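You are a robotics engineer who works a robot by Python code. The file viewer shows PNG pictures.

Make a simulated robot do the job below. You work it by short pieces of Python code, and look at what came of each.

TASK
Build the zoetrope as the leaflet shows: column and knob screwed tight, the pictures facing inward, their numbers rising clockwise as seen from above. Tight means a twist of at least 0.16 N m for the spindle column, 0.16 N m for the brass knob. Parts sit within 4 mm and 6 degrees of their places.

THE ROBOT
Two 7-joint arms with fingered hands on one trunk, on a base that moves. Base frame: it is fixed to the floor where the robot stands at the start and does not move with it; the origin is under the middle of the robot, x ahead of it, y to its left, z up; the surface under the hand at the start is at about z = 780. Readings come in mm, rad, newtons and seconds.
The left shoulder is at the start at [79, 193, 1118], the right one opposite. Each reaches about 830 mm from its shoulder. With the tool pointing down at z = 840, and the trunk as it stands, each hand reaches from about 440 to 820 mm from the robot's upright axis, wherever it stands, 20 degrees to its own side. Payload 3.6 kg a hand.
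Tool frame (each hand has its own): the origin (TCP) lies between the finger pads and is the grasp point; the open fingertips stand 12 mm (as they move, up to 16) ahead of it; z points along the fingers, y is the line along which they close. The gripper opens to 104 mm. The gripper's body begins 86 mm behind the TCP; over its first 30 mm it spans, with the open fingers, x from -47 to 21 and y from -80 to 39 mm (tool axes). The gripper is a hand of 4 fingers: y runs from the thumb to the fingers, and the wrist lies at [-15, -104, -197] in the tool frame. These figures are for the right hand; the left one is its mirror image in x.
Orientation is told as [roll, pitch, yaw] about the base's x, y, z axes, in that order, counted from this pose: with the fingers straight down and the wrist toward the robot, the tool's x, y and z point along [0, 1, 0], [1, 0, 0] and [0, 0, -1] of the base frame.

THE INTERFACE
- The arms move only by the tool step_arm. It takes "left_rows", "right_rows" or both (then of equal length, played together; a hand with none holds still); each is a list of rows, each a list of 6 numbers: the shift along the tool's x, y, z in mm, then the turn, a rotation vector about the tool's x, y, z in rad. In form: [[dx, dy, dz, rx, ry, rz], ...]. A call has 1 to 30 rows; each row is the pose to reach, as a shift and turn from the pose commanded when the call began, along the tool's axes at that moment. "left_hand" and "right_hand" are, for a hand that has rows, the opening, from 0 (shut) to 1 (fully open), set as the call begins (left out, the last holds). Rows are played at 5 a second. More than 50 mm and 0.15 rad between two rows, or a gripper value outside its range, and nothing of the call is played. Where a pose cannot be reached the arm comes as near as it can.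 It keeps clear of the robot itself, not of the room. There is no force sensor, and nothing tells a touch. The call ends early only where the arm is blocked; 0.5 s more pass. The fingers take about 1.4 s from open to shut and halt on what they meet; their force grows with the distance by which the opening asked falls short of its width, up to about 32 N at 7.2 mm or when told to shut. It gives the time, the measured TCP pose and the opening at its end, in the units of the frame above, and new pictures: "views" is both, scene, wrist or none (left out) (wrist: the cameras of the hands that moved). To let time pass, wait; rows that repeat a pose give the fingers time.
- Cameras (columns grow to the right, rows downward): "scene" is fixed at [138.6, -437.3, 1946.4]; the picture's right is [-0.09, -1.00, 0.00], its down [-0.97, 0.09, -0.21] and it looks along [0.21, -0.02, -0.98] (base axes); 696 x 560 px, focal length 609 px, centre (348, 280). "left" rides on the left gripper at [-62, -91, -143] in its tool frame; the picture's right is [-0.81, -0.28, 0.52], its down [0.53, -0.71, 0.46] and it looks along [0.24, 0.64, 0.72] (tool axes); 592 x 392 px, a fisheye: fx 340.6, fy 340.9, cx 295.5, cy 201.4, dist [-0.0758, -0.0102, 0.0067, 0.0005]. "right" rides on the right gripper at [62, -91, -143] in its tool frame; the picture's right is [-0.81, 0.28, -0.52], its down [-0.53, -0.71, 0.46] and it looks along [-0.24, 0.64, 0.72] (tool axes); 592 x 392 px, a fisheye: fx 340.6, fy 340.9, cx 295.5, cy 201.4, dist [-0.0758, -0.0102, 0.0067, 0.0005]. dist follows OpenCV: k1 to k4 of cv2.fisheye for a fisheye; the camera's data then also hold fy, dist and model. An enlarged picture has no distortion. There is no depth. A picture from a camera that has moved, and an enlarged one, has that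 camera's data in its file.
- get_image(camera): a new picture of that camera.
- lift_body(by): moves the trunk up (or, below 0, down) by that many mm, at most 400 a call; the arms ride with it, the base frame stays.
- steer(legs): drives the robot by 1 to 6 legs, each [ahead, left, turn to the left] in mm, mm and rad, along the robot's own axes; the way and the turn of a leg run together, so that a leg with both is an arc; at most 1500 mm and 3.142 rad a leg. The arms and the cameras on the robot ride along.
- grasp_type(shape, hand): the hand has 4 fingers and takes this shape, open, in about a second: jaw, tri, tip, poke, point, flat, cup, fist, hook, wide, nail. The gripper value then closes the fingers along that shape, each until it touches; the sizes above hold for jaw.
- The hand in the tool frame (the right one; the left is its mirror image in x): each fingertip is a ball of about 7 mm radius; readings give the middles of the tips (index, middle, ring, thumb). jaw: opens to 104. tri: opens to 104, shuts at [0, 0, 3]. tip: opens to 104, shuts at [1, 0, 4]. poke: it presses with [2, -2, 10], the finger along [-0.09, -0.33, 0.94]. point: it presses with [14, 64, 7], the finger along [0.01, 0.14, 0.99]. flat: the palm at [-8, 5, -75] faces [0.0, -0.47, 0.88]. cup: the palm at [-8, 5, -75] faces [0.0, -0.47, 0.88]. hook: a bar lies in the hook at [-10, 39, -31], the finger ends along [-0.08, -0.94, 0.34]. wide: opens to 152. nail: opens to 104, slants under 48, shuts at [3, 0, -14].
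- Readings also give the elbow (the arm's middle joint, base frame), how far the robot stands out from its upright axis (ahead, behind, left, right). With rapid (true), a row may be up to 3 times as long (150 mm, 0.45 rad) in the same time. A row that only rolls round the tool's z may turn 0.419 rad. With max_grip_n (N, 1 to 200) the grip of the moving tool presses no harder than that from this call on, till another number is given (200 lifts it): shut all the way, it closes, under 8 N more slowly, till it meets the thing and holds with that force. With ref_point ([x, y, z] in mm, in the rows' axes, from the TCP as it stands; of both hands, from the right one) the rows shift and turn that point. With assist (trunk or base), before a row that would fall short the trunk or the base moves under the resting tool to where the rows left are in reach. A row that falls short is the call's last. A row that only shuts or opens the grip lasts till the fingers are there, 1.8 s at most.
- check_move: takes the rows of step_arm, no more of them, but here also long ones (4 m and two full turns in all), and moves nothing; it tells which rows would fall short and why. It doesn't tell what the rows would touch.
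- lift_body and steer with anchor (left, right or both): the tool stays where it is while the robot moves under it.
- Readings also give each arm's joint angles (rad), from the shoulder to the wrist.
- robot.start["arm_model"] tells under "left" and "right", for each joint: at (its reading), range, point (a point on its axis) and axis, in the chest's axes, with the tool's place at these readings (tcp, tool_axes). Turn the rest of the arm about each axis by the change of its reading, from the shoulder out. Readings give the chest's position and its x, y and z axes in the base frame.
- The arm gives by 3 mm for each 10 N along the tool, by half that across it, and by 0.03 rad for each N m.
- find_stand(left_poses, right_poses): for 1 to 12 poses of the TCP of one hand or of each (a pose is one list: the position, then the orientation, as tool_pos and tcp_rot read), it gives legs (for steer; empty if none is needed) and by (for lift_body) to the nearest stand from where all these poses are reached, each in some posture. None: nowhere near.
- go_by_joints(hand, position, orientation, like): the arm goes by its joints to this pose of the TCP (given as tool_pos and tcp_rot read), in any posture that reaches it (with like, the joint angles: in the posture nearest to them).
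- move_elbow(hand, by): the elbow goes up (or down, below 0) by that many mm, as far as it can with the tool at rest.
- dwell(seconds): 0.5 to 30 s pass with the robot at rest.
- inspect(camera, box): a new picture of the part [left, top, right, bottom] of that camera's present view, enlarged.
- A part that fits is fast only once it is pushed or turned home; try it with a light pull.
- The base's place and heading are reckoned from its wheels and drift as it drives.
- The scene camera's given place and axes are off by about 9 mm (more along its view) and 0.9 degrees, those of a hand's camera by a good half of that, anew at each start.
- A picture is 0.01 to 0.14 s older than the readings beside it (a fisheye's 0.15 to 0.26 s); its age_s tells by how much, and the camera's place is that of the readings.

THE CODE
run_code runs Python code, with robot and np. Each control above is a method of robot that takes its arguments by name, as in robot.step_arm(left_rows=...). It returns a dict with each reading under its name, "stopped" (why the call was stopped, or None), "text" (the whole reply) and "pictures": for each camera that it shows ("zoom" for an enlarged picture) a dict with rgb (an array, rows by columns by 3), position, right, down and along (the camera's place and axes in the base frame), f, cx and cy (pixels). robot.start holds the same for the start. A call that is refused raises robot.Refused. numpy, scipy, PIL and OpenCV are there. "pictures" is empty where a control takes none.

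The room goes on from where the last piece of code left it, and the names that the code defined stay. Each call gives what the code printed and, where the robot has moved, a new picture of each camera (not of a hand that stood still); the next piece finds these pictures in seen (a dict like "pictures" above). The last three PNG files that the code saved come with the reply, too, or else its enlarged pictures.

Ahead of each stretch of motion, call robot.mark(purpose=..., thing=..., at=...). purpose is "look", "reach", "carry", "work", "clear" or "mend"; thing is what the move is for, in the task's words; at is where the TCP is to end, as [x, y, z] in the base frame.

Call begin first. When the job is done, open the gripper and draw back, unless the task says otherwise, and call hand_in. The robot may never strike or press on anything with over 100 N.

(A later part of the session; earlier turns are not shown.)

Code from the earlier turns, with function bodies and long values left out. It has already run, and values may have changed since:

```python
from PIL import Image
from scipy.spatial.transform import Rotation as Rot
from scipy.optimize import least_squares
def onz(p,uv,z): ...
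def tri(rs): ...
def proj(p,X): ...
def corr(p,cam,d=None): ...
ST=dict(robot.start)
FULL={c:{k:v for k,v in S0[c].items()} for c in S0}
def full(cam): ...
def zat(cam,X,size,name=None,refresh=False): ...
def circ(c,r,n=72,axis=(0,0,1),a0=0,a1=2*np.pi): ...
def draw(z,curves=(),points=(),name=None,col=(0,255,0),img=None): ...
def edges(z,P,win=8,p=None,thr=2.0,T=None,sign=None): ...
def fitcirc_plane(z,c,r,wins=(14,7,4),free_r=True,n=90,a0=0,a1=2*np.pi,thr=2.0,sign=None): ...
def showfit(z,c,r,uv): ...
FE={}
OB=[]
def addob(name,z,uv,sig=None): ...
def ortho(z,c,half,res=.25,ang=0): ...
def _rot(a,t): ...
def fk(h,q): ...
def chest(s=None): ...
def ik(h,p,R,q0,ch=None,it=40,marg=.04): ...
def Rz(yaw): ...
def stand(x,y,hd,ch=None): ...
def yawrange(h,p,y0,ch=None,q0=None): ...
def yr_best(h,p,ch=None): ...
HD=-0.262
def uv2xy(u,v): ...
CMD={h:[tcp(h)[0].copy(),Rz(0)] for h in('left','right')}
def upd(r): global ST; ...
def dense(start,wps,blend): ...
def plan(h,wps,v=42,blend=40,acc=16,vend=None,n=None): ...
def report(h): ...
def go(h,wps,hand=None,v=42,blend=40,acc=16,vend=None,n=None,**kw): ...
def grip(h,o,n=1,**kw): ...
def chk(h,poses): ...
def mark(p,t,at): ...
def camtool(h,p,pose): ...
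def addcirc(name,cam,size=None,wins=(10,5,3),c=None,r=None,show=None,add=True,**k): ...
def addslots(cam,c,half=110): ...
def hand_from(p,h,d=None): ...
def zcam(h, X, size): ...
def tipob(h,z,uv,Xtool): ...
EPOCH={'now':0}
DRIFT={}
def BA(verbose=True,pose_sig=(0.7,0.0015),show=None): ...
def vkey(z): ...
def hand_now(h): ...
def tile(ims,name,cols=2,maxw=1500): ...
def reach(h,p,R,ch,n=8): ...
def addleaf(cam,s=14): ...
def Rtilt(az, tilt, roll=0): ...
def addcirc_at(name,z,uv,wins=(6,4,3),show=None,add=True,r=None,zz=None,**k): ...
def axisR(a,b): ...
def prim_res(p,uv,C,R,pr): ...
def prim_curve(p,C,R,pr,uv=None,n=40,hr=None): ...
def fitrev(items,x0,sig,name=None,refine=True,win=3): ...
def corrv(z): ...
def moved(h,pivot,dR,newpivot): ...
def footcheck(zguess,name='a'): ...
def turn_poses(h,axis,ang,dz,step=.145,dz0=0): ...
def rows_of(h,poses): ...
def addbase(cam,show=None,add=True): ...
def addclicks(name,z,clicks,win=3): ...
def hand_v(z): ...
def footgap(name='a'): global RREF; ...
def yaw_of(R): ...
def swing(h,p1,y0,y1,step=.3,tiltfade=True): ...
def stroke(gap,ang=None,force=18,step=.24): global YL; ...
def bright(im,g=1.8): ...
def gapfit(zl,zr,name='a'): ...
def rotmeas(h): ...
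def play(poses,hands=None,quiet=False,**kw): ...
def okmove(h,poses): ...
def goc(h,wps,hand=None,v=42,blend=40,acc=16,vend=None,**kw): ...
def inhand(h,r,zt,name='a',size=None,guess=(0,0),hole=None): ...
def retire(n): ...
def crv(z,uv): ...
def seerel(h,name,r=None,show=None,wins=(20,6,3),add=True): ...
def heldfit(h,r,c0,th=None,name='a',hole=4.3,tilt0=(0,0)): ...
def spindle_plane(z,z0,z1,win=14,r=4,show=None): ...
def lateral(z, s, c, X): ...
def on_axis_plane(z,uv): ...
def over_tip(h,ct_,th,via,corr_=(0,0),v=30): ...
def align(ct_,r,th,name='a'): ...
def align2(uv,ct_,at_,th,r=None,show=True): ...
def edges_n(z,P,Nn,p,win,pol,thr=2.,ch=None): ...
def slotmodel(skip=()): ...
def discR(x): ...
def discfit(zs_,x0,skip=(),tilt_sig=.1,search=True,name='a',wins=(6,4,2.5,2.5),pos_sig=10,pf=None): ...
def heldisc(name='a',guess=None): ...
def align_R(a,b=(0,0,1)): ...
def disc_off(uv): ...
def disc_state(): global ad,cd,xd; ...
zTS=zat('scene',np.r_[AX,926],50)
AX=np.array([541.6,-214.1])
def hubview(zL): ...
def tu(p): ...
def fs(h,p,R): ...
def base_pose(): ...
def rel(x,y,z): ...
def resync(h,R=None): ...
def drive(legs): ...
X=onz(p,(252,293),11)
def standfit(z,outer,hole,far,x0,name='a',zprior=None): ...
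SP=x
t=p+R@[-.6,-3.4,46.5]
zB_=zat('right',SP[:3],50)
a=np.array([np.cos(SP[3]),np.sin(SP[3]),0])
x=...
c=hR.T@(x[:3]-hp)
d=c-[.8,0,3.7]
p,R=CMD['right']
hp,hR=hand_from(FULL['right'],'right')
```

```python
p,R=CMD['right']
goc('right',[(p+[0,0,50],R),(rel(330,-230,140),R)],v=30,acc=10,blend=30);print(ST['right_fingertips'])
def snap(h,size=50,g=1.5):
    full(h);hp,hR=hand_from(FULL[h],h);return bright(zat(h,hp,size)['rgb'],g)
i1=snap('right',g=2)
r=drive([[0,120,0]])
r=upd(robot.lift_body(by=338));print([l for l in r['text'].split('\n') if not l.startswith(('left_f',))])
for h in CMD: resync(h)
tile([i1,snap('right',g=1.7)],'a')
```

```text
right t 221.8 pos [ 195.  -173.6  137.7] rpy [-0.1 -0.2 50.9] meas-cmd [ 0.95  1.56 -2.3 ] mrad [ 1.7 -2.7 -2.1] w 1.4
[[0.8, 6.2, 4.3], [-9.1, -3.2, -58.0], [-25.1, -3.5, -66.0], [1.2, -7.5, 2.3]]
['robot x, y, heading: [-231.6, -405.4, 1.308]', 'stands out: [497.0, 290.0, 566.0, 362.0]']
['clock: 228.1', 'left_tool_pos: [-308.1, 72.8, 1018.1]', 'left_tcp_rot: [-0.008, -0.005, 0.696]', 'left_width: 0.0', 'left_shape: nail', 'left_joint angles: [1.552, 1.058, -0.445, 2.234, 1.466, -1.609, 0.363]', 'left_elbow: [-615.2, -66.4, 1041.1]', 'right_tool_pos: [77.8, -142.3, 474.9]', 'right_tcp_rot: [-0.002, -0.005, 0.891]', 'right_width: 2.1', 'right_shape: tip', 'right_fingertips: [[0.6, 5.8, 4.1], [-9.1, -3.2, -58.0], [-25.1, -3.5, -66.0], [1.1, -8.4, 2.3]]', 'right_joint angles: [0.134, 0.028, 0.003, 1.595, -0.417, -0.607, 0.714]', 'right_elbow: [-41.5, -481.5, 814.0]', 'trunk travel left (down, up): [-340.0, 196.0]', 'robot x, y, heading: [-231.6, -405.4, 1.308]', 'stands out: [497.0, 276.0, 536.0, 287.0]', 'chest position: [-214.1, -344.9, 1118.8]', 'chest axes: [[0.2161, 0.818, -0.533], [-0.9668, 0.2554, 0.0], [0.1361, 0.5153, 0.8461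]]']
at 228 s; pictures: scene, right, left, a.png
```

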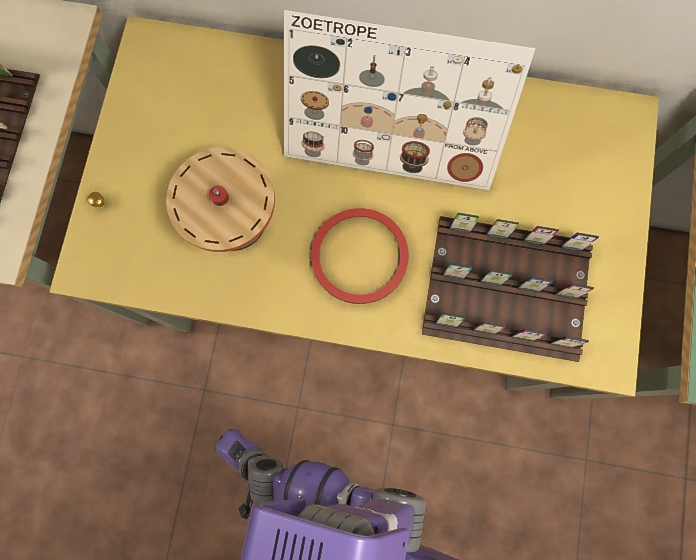

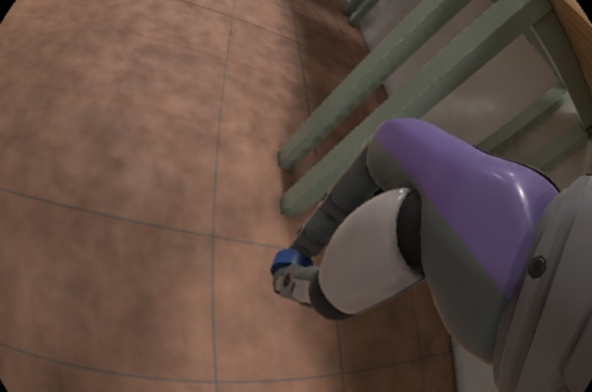

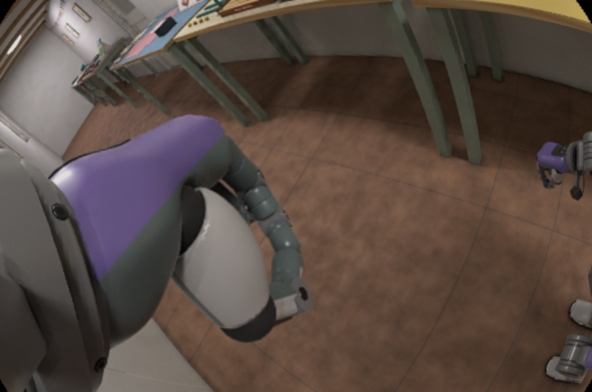

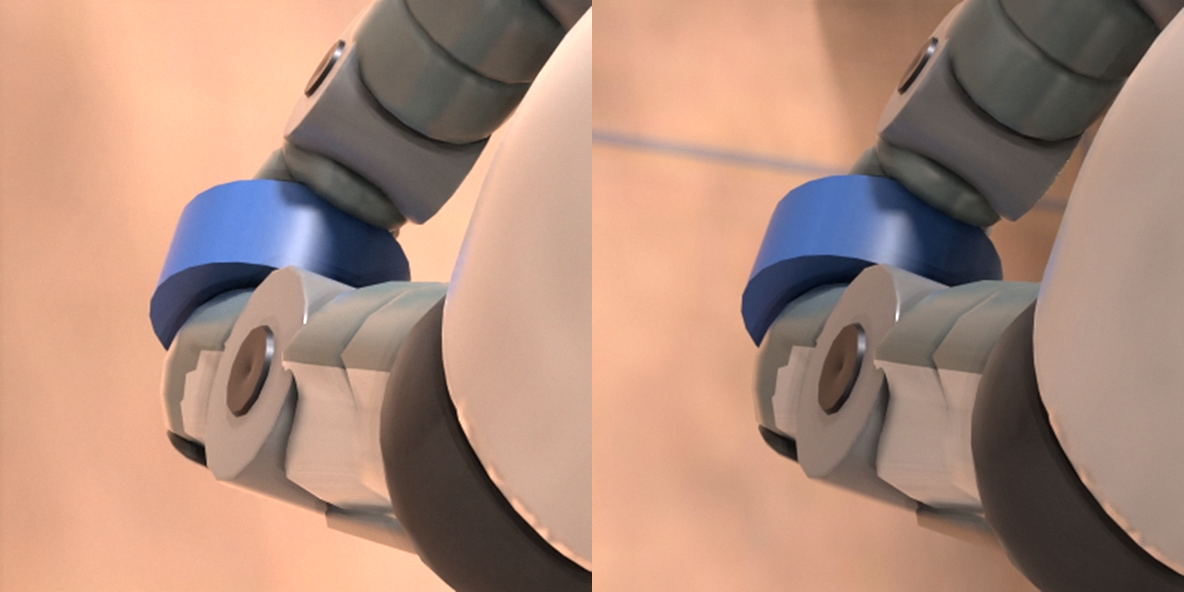

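```python
b=base_pose()
goc('right',[(rel(440,-200,750),Rz(np.radians(70))),(rel(440,-200,1015),Rz(np.radians(80)))],blend=100,v=42,acc=14);print(ST['stands out'],ST['right_fingertips'])
cur=tu(b);dv=np.array([108,-132])-cur;th=HD-b[2];dr=_rot((0,0,1),-(b[2]-HD))[:2,:2]@dv
al=_rot((0,0,1),-th/2)[:2,:2]@dr/np.sinc(th/2/np.pi);print(al,th)
r=drive([[float(al[0]),float(al[1]),float(th)]]);print(tu(base_pose()),ST['right_fingertips'])
EPOCH['now']=3;DRIFT[1]=np.zeros(4)
```

```text
right t 231.9 pos [  79.4  -32.5 1013.1] rpy [-0.1  0.1 79.9] meas-cmd [ 3.56 -0.04 -1.9 ] mrad [-1.2 -0.8 -1.3] w 3.2
[497.0, 276.0, 537.0, 498.0] [[0.6, 5.8, 4.1], [-9.1, -3.2, -58.0], [-25.1, -3.5, -66.0], [1.1, -8.4, 2.3]]
[428.94  73.09] -1.57
['robot x, y, heading: [63.8, -154.8, -0.235]', 'stands out: [498.0, 276.0, 537.0, 498.0]', 'cut short: leg 1']
[ 101.72 -132.99] [[0.6, 5.8, 4.1], [-9.1, -3.2, -58.0], [-25.1, -3.5, -66.0], [1.1, -8.4, 2.3]]
at 236 s; pictures: scene, right, left
```

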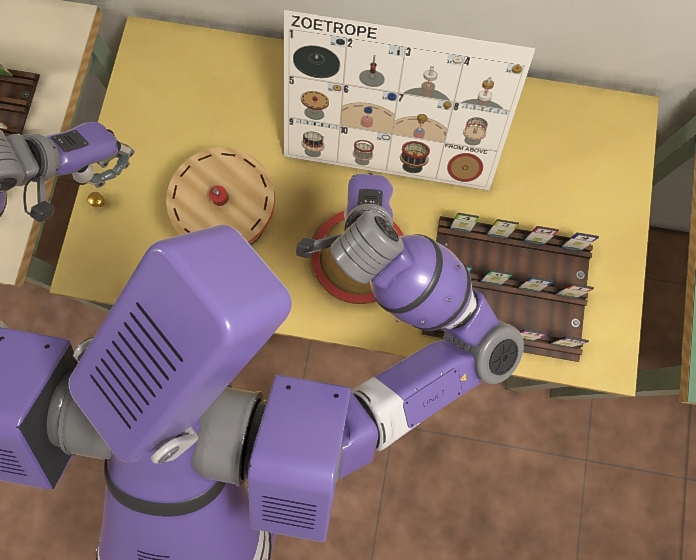

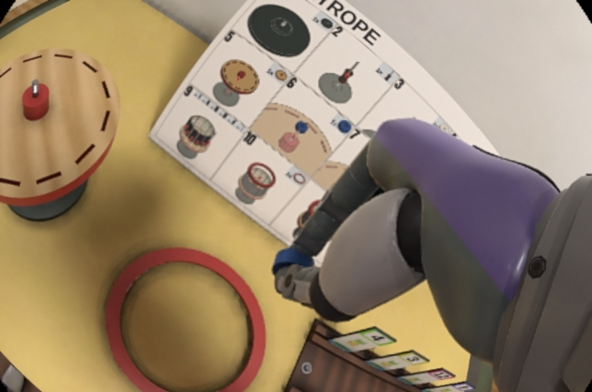

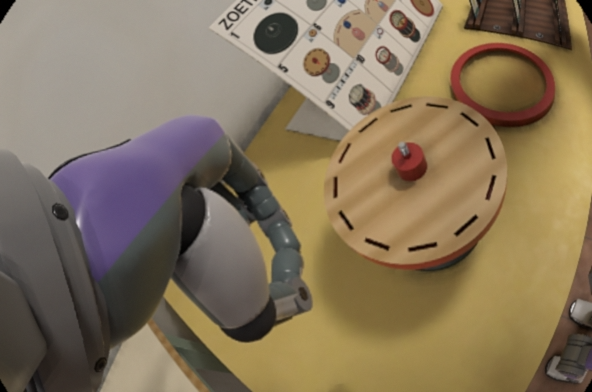

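```python
for c in FULL: full(c)
addleaf('left',s=24);addleaf('right',s=24)
BA(show=[])
AX=onz(corr(zTS,'scene'),proj(corr(zTS,'scene',np.zeros(6)),[0,0,0]),918)[:2] if False else AX
ims=[];zTS2=zat('scene',np.r_[AX,926],70);c,rr,e=fitcirc_plane(zTS2,np.r_[AX,918],16,wins=(40,20,8,3));print(c,rr)
FE['hub2']=dict(t='c',x=np.r_[c,16.]);FE['hub2']['prior']=(np.r_[c,16.],np.array([50,50,.7,.05]));addob('hub2',zTS2,e);ims.append(showfit(zTS2,c,rr,e))
addcirc('hub2','left',show=ims,wins=(16,6,3));addcirc('hub2','right',show=ims,wins=(16,6,3))
BA(show=['hub2','f_white','f_blue']);tile(ims,'a')
for h in CMD: hp,hR=hand_now(h);print(h,hp-CMD[h][0],Rot.from_matrix(hR@CMD[h][1].T).as_rotvec()*1e3)
```

```text
leaflet left 20
leaflet right 20
left [-2.18 -0.78 -6.55] [ 2.77 -0.13 -5.29] sd [0.35 0.36 0.47] [0.87 0.92 1.01]
right [ 1.11 -1.9  -0.31] [  0.39  -3.14 -13.28] sd [0.52 0.51 0.53] [1.27 1.12 1.24]
scene [-5.86 -5.97  1.36] [ -6.1  -20.9  -26.42] sd [1.71 1.76 1.35] [1.31 1.11 2.22]
drift 0 [-6.06  9.33 -0.14 18.63]
drift 1 [-4.68  6.88 -0.26 18.83]
cost 274.3 bad [('f_stud', 'left', 1.6)]
[ 542.56 -216.43  918.  ] 14.90720374903848
hub2 left [ 544.81 -213.16  918.  ] 14.18 6 d [2.25 3.28 0.  ]
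hub2 right [ 542.8  -216.67  918.  ] 15.72 13 d [ 0.24 -0.23  0.  ]
left [-2.3  -0.98 -6.87] [ 2.72 -0.18 -5.18] sd [0.33 0.33 0.43] [0.87 0.92 1.  ]
right [ 1.26 -2.18 -0.44] [  0.19  -3.15 -12.66] sd [0.5  0.47 0.5 ] [1.23 1.11 1.21]
scene [-7.92 -6.15  0.94] [ -6.04 -19.99 -23.14] sd [1.52 1.6  1.33] [1.24 1.04 1.88]
drift 0 [-5.05  9.77 -0.06 15.59]
drift 1 [-3.63  7.29 -0.16 15.77]
cost 306.0 bad [('f_stud', 'left', 1.6)]
f_blue [ 376.34 -203.23  789.02   10.99] [0.73 0.78 0.59 0.02]
f_white [683.97   5.56 787.94  17.  ] [0.91 0.76 0.61 0.04]
hub2 [ 545.3  -216.14  917.41   15.99] [0.66 0.64 0.51 0.05]
left [0.02 0.53 0.71] [-0.52 -0.15  0.12]
right [0.06 0.04 0.25] [ 0.59 -1.96 -1.94]
at 236 s; pictures: a.png
```

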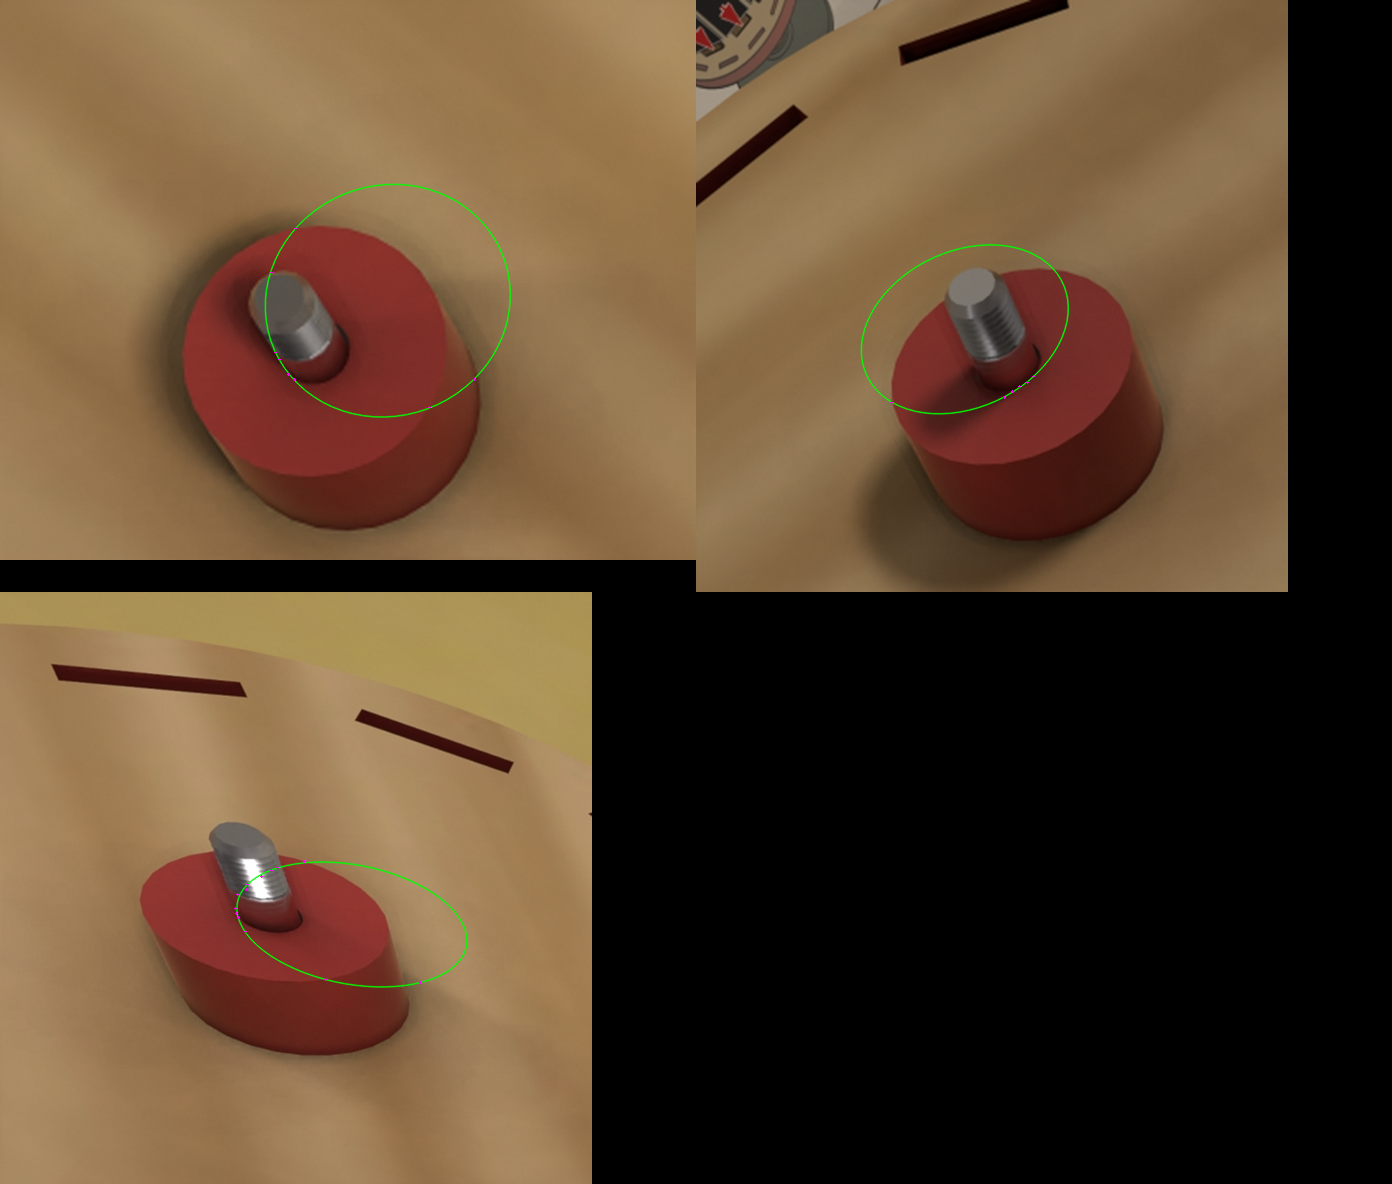

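```python
OB[:]=[o for o in OB if o['name']!='hub2'];del FE['hub2'];BA(verbose=False)
ims=[];c=onz(corr(zTS2,'scene'),(315,351),918);c,rr,e=fitcirc_plane(zTS2,c,16,wins=(8,4,3));print(c,rr,len(e))
FE['hub2']=dict(t='c',x=np.r_[c,16.]);FE['hub2']['prior']=(np.r_[c,16.],np.array([50,50,.7,.05]));addob('hub2',zTS2,e);ims.append(showfit(zTS2,c,rr,e))
addcirc('hub2','left',show=ims,wins=(16,6,3));addcirc('hub2','right',show=ims,wins=(16,6,3))
BA(show=['hub2','f_white','f_blue']);AX=FE['hub2']['x'][:2].copy()
zr_=zat('scene',(440,-458,794),240);c,ro,e=fitcirc_plane(zr_,onz(corr(zr_,'scene'),proj(corr(zr_,'scene'),onz(corr(FULL['scene'],'scene'),(359,255),794)),794),95.5,wins=(10,5,3),n=160);print('ring by scene',c,ro,len(e))
zr_=zat('right',c,240);ims.append(draw(zr_,[circ(c,ro),circ(c,76),circ(c-[0,0,14],76)]))
tile(ims,'a');RING=c
```

```text
[ 536.69 -207.44  918.  ] 15.985550047101759 88
hub2 left [ 537.03 -206.89  918.  ] 15.93 83 d [0.34 0.55 0.  ]
hub2 right [ 535.67 -207.62  918.  ] 15.92 84 d [-1.02 -0.18  0.  ]
left [-2.24 -0.89 -6.72] [ 2.78 -0.14 -5.22] sd [0.33 0.33 0.42] [0.87 0.92 1.  ]
right [ 1.21 -2.11 -0.41] [  0.1   -3.14 -13.02] sd [0.5  0.47 0.5 ] [1.22 1.11 1.21]
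scene [-6.2  -6.12  1.23] [ -6.1  -20.74 -25.59] sd [1.49 1.6  1.31] [1.24 1.04 1.78]
drift 0 [-5.78  9.33 -0.1  17.93]
drift 1 [-4.38  6.88 -0.2  18.12]
cost 276.7 bad [('f_stud', 'left', 1.6)]
f_blue [ 375.6  -204.04  788.79   10.99] [0.69 0.75 0.58 0.02]
f_white [682.72   5.46 787.74  17.  ] [0.84 0.75 0.6  0.04]
hub2 [ 537.21 -207.29  917.66   16.  ] [0.62 0.64 0.5  0.04]
ring by scene [ 438.71 -455.73  794.  ] 96.19436974077335 79
at 236 s; pictures: a.png
```

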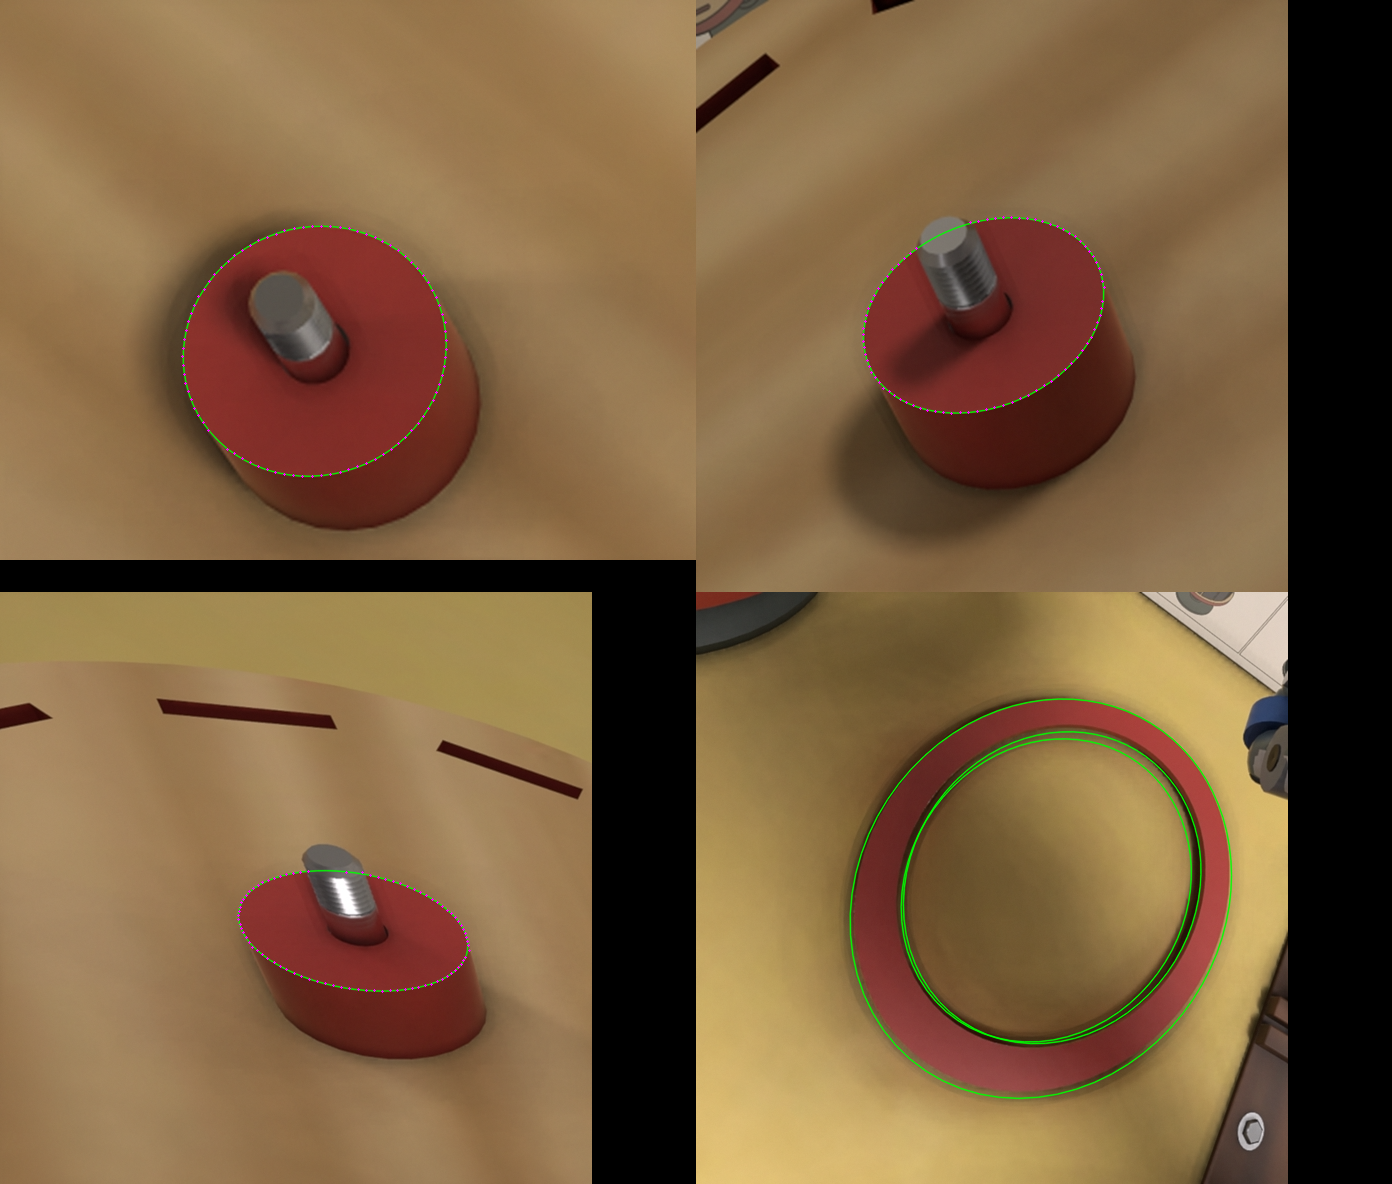

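```python
HD=-.244;uhat=np.array([np.cos(HD),np.sin(HD),0]);vhat=np.array([-np.sin(HD),np.cos(HD),0])
RL=Rtilt(HD,np.radians(-40));t=np.r_[RING[:2],797.5]-uhat*8
mark('mend','blue spacer',t)
goc('right',[(t+[0,0,70],RL),(t,RL)],v=30,acc=10,blend=45,vend=2);print(ST['right_fingertips'])
full('right');full('left');full('scene')
tile([snap('right',60,1.3),zat('left',t,90)['rgb']],'a')
```

```text
right t 239.4 pos [ 429.8 -455.   796.7] rpy [  0.2  39.9 -13.8] meas-cmd [-1.14 -1.2  -0.8 ] mrad [ 2.  -1.6  2.1] w 2.1
[[0.6, 5.8, 4.1], [-9.1, -3.2, -58.0], [-25.1, -3.5, -66.0], [-0.4, -7.4, 2.0]]
at 239 s; pictures: scene, right, a.png
```

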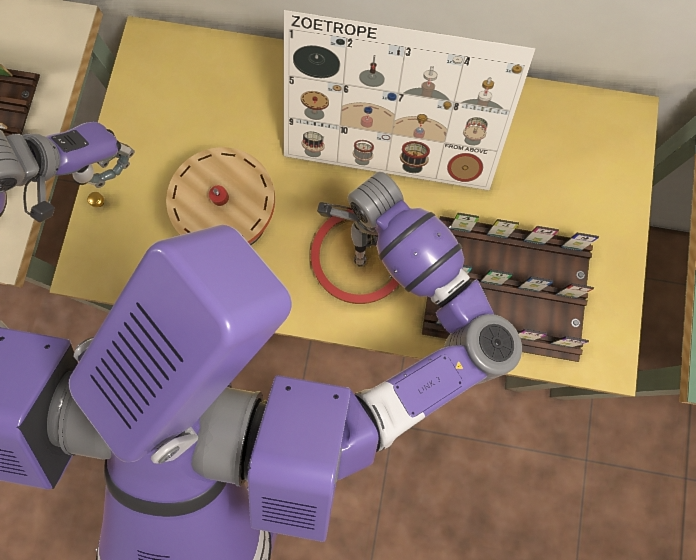

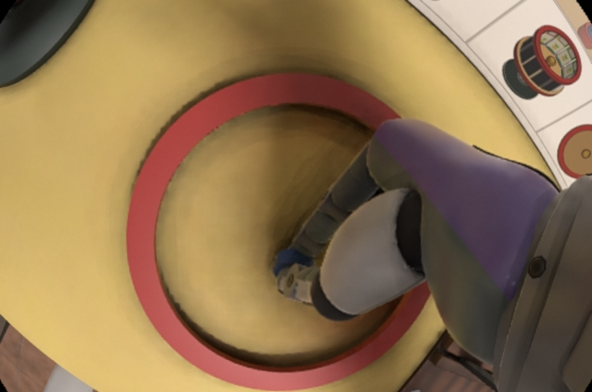

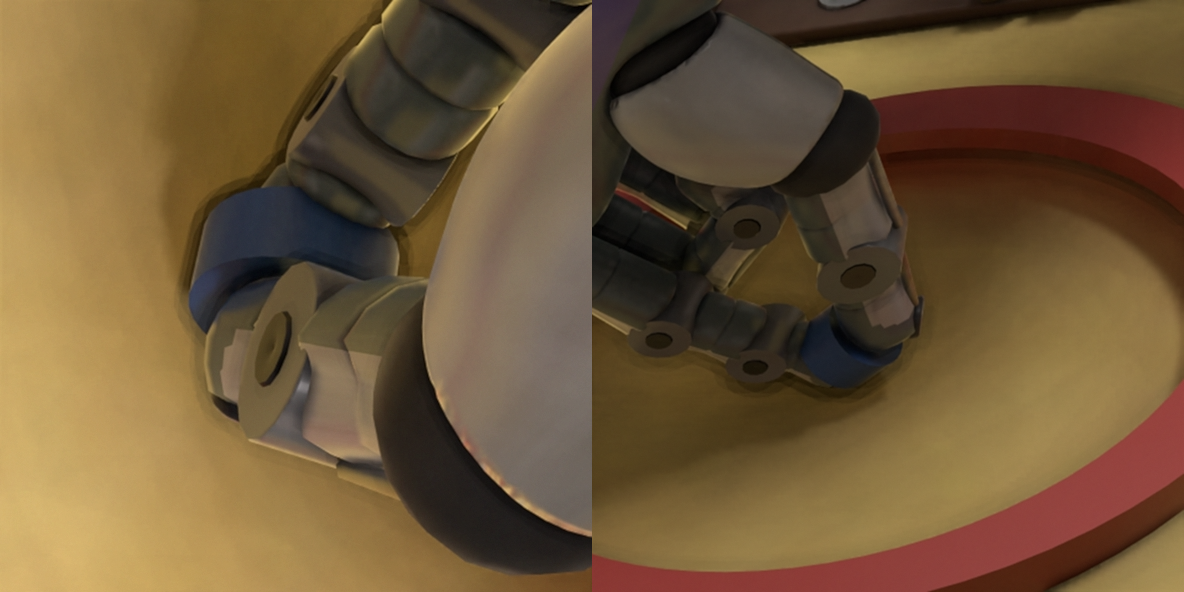

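```python
p,R=CMD['right']
play({'right':[(p+uhat*a+[0,0,b],R) for a,b in((0,1),(1,2.5),(4,4),(9,4.5),(16,6),(23,12),(27,24))]},{'right':.15});print(ST['right_fingertips'])
full('right');full('left');full('scene')
tile([zat('right',p+[0,0,-12],90)['rgb'],zat('left',p+[0,0,-12],90)['rgb']],'a')
```

```text
right t 241.3 pos [ 457.4 -461.   822.8] rpy [  0.2  39.9 -13.8] meas-cmd [ 0.26 -0.68  1.3 ] mrad [ 2.  -1.6  2.1] w 16.0
[[-0.1, 16.2, 4.3], [-7.7, -3.9, -47.0], [-26.0, -7.0, -54.7], [-0.6, -16.1, 2.8]]
at 242 s; pictures: scene, right, a.png
```

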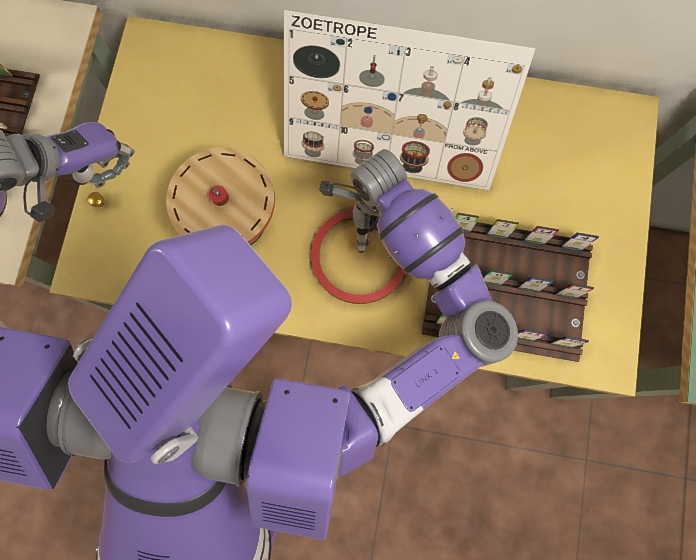

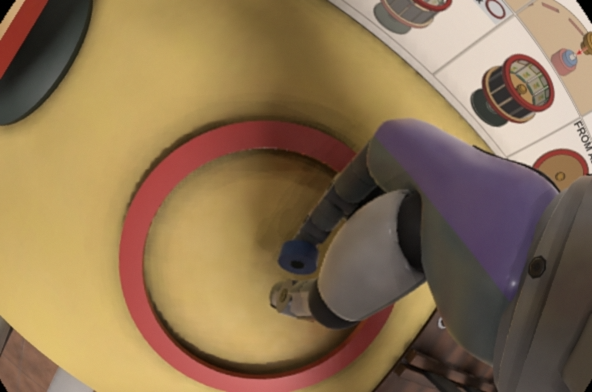

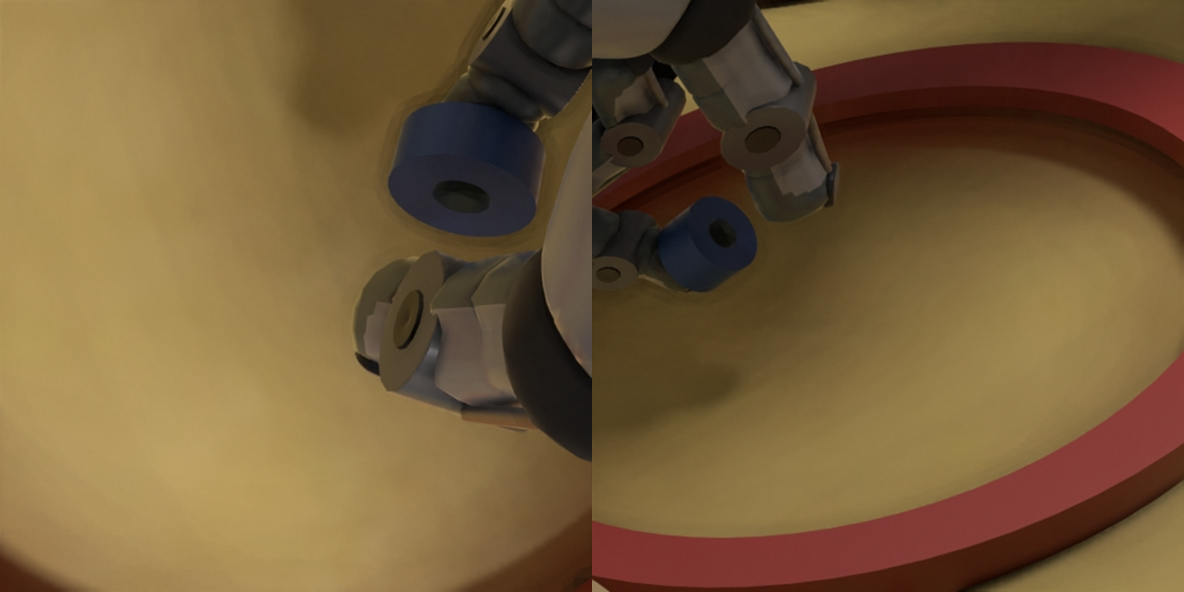

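```python
import inspect as _i
for c in ['right','scene','left']: full(c)
hp,hR=hand_from(FULL['right'],'right');print(hp,hR)
tip=hp+hR@np.array([-0.1,16.2,4.3]);print('index',tip,'thumb',hp+hR@np.array([-0.6,-16.1,2.8]))
a=zat('right',tip,80);b=zat('scene',tip,160);c=zat('left',tip,120)
tile([bright(FULL['right']['rgb'],1.3),bright(a['rgb'],1.5),b['rgb'],bright(c['rgb'],1.3)],'t',2)
```

```text
[ 456.45 -460.64  823.89] [[ 0.24  0.74 -0.63]
 [ 0.97 -0.18  0.16]
 [ 0.   -0.64 -0.76]]
index [ 465.76 -463.01  810.15] thumb [ 442.61 -457.85  832.13]
at 242 s; pictures: t.png
```

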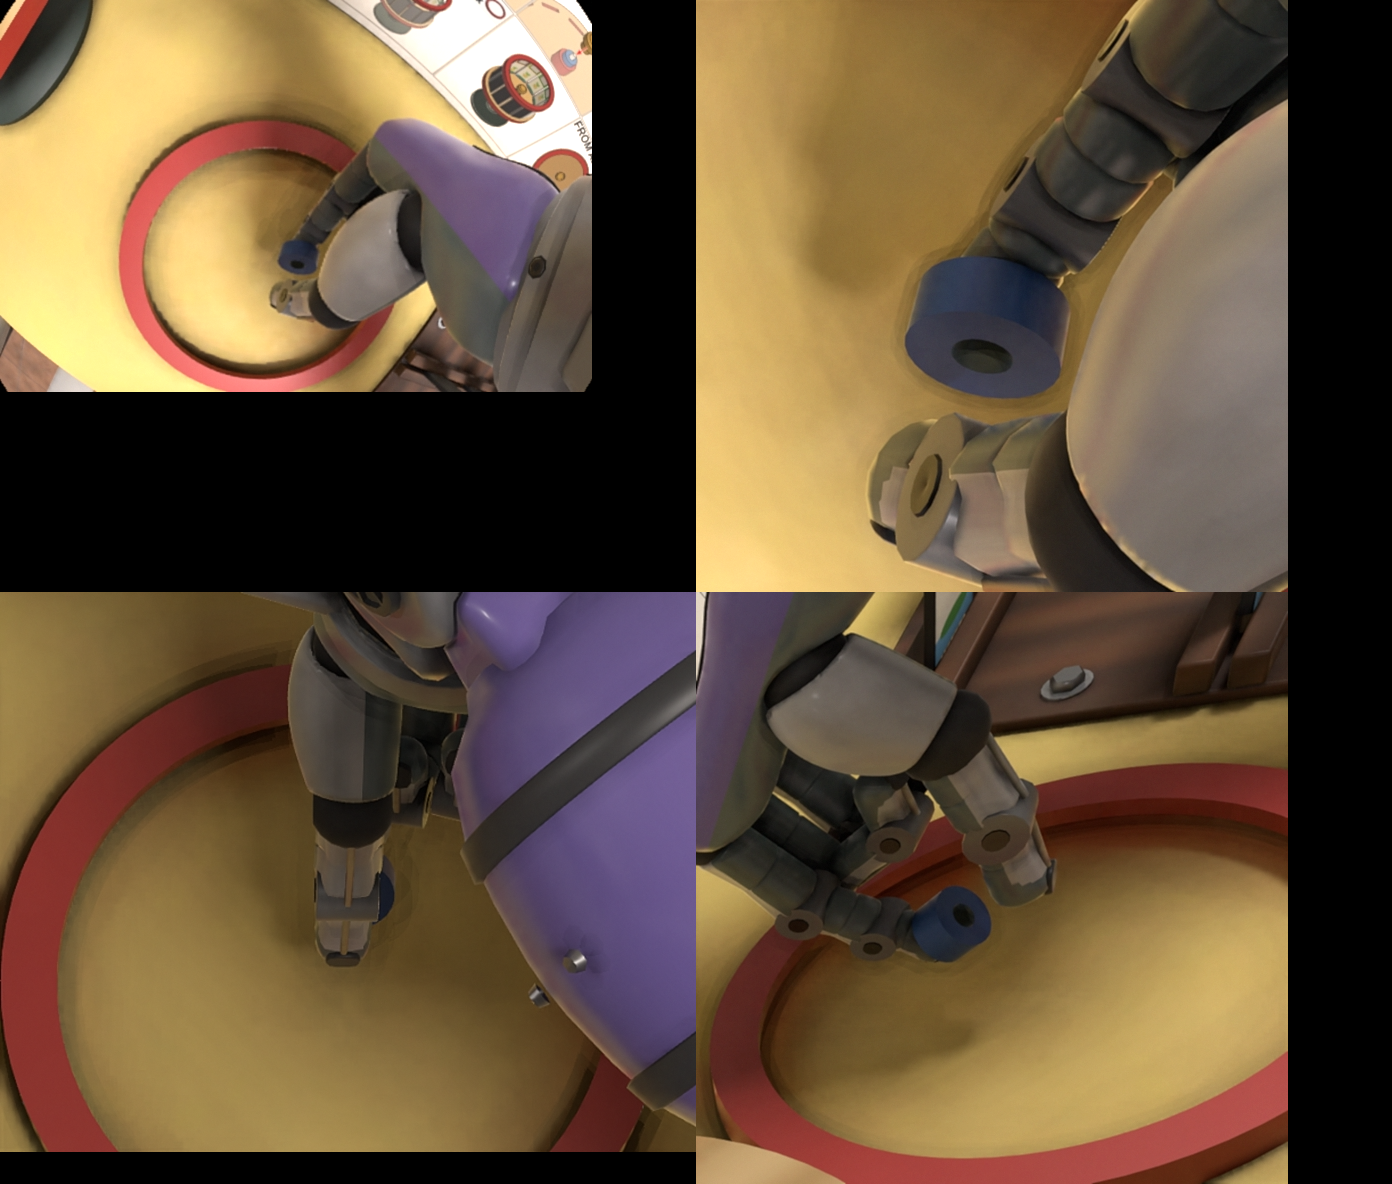

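```python
import os,glob,time
print(os.getcwd())
for f in sorted(glob.glob('*.png'),key=os.path.getmtime): print(f,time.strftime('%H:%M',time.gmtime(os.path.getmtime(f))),end='; ')
print()
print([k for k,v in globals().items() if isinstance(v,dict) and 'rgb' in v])
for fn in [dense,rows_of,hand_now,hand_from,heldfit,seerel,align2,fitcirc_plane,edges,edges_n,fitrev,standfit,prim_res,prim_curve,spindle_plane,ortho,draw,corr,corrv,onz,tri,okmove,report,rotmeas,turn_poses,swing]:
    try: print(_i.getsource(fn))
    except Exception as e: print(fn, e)
```

```text
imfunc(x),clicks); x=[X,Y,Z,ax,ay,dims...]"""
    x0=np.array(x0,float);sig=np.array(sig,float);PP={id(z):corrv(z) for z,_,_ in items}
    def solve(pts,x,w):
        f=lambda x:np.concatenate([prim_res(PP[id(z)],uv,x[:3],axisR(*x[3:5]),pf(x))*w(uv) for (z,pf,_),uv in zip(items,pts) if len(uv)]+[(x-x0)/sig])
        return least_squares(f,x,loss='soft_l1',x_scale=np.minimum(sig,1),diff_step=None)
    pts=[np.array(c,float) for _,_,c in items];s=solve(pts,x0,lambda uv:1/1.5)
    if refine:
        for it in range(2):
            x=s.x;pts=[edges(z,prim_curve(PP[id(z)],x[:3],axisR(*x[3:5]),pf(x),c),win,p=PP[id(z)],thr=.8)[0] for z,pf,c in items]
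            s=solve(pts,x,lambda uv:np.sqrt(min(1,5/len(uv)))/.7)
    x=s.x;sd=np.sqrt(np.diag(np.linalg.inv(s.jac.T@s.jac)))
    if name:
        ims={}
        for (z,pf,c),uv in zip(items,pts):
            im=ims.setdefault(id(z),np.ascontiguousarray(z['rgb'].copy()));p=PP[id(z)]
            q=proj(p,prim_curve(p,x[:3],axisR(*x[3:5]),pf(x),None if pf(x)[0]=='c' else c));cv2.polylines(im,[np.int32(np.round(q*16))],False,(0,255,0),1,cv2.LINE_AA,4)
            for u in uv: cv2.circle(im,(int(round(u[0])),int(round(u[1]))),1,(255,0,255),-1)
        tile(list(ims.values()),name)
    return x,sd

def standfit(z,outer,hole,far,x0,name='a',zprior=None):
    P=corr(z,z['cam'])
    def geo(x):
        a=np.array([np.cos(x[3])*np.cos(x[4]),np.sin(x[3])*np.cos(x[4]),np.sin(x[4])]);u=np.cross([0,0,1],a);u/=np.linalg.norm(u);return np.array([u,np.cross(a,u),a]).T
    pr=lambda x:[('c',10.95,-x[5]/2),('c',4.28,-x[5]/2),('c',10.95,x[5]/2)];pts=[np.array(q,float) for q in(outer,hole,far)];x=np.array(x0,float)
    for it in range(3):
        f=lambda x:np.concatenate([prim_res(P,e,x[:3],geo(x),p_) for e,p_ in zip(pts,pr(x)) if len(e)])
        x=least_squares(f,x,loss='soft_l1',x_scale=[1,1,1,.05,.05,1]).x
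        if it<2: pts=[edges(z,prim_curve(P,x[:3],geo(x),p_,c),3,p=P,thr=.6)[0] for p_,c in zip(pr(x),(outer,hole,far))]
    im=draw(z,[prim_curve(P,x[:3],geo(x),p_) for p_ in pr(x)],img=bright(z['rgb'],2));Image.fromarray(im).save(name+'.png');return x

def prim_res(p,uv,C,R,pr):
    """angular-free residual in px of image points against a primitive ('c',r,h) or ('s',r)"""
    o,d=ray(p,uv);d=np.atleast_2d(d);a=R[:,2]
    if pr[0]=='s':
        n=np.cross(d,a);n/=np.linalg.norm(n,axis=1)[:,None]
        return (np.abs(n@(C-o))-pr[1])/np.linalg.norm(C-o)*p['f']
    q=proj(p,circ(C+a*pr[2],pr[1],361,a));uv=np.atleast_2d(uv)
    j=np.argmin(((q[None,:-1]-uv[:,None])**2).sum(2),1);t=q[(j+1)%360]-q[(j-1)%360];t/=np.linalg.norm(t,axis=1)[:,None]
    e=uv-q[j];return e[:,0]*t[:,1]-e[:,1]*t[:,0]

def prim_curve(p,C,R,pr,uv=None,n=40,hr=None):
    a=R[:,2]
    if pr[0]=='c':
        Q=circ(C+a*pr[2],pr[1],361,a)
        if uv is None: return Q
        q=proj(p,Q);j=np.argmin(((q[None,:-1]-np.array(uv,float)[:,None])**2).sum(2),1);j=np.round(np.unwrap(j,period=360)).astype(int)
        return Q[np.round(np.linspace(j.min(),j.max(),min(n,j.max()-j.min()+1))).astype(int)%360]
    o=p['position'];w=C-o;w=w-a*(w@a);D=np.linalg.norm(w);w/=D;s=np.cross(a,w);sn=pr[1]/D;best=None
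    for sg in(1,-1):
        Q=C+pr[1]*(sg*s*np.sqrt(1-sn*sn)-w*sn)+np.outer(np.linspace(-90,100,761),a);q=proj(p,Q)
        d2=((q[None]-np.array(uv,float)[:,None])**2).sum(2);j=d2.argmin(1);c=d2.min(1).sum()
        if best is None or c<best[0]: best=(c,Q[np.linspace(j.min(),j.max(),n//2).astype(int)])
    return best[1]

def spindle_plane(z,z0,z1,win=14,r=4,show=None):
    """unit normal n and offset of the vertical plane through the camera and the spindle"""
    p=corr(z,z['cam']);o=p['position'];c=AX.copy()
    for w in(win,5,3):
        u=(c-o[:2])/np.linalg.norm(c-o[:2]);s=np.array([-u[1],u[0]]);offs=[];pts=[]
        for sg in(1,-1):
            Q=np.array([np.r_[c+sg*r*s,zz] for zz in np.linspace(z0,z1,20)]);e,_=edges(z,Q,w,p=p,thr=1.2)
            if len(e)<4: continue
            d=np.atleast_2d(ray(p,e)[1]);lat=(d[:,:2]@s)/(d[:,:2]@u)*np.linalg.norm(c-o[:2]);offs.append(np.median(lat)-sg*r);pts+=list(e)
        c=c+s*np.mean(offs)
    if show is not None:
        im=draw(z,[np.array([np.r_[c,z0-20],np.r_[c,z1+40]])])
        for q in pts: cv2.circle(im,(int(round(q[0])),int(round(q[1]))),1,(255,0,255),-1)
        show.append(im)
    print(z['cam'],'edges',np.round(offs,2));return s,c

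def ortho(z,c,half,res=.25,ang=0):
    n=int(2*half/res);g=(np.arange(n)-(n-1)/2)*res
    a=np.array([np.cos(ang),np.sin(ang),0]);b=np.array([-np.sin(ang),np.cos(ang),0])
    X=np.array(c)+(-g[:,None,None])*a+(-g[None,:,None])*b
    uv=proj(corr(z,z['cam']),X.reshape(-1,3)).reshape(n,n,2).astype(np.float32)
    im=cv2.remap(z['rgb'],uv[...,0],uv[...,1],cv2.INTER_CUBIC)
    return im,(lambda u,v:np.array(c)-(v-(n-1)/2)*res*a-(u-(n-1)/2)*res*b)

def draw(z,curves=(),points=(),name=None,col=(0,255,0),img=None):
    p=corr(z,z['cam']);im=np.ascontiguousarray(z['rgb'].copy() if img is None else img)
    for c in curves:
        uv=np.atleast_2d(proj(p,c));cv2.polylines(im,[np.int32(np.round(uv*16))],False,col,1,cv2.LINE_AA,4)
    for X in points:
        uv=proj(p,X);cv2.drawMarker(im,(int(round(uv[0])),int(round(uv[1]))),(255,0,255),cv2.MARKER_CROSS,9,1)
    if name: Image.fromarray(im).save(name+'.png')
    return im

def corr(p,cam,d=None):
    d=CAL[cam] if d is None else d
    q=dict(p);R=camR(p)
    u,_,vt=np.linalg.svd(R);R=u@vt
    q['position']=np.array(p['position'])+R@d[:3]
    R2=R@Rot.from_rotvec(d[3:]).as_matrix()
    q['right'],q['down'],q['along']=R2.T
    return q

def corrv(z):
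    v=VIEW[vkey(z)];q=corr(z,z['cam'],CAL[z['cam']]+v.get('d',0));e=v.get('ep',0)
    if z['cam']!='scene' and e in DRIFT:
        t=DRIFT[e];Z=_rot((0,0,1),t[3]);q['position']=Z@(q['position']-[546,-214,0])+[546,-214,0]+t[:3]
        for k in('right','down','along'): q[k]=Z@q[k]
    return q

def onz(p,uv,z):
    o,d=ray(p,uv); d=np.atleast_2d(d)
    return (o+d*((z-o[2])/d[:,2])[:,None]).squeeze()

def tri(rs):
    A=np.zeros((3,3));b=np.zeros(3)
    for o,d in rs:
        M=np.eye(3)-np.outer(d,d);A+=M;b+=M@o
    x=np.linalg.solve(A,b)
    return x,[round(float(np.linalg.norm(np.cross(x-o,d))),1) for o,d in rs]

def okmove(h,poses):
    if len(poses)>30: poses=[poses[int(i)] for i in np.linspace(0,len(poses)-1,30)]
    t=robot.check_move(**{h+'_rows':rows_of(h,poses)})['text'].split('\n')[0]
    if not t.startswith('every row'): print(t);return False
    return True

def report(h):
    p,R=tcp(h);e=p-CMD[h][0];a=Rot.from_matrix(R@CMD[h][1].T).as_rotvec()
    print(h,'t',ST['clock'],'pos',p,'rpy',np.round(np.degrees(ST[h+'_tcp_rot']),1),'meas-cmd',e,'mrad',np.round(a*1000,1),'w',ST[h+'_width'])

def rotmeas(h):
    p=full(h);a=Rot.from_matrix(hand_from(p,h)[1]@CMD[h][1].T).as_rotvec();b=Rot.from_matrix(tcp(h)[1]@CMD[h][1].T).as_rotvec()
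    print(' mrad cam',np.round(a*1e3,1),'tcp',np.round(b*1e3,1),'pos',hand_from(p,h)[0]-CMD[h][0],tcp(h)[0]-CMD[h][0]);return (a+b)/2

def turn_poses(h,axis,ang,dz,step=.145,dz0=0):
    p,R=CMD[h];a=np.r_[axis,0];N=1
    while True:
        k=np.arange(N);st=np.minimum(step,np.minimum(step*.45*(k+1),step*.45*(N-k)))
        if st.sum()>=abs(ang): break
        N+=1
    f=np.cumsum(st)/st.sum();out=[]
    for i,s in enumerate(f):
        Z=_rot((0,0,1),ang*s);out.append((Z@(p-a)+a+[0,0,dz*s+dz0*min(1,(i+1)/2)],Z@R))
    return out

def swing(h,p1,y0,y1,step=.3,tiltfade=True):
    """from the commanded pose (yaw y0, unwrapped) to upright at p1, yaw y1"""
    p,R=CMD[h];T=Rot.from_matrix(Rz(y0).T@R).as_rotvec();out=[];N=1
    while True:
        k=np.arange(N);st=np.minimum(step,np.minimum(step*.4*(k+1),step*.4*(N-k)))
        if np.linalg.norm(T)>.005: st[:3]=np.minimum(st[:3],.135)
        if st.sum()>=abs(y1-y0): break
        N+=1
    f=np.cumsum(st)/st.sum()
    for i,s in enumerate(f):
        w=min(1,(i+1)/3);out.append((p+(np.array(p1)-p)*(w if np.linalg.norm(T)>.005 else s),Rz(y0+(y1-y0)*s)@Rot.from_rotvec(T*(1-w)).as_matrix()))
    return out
at 242 s; pictures: none, as the robot has not moved
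```

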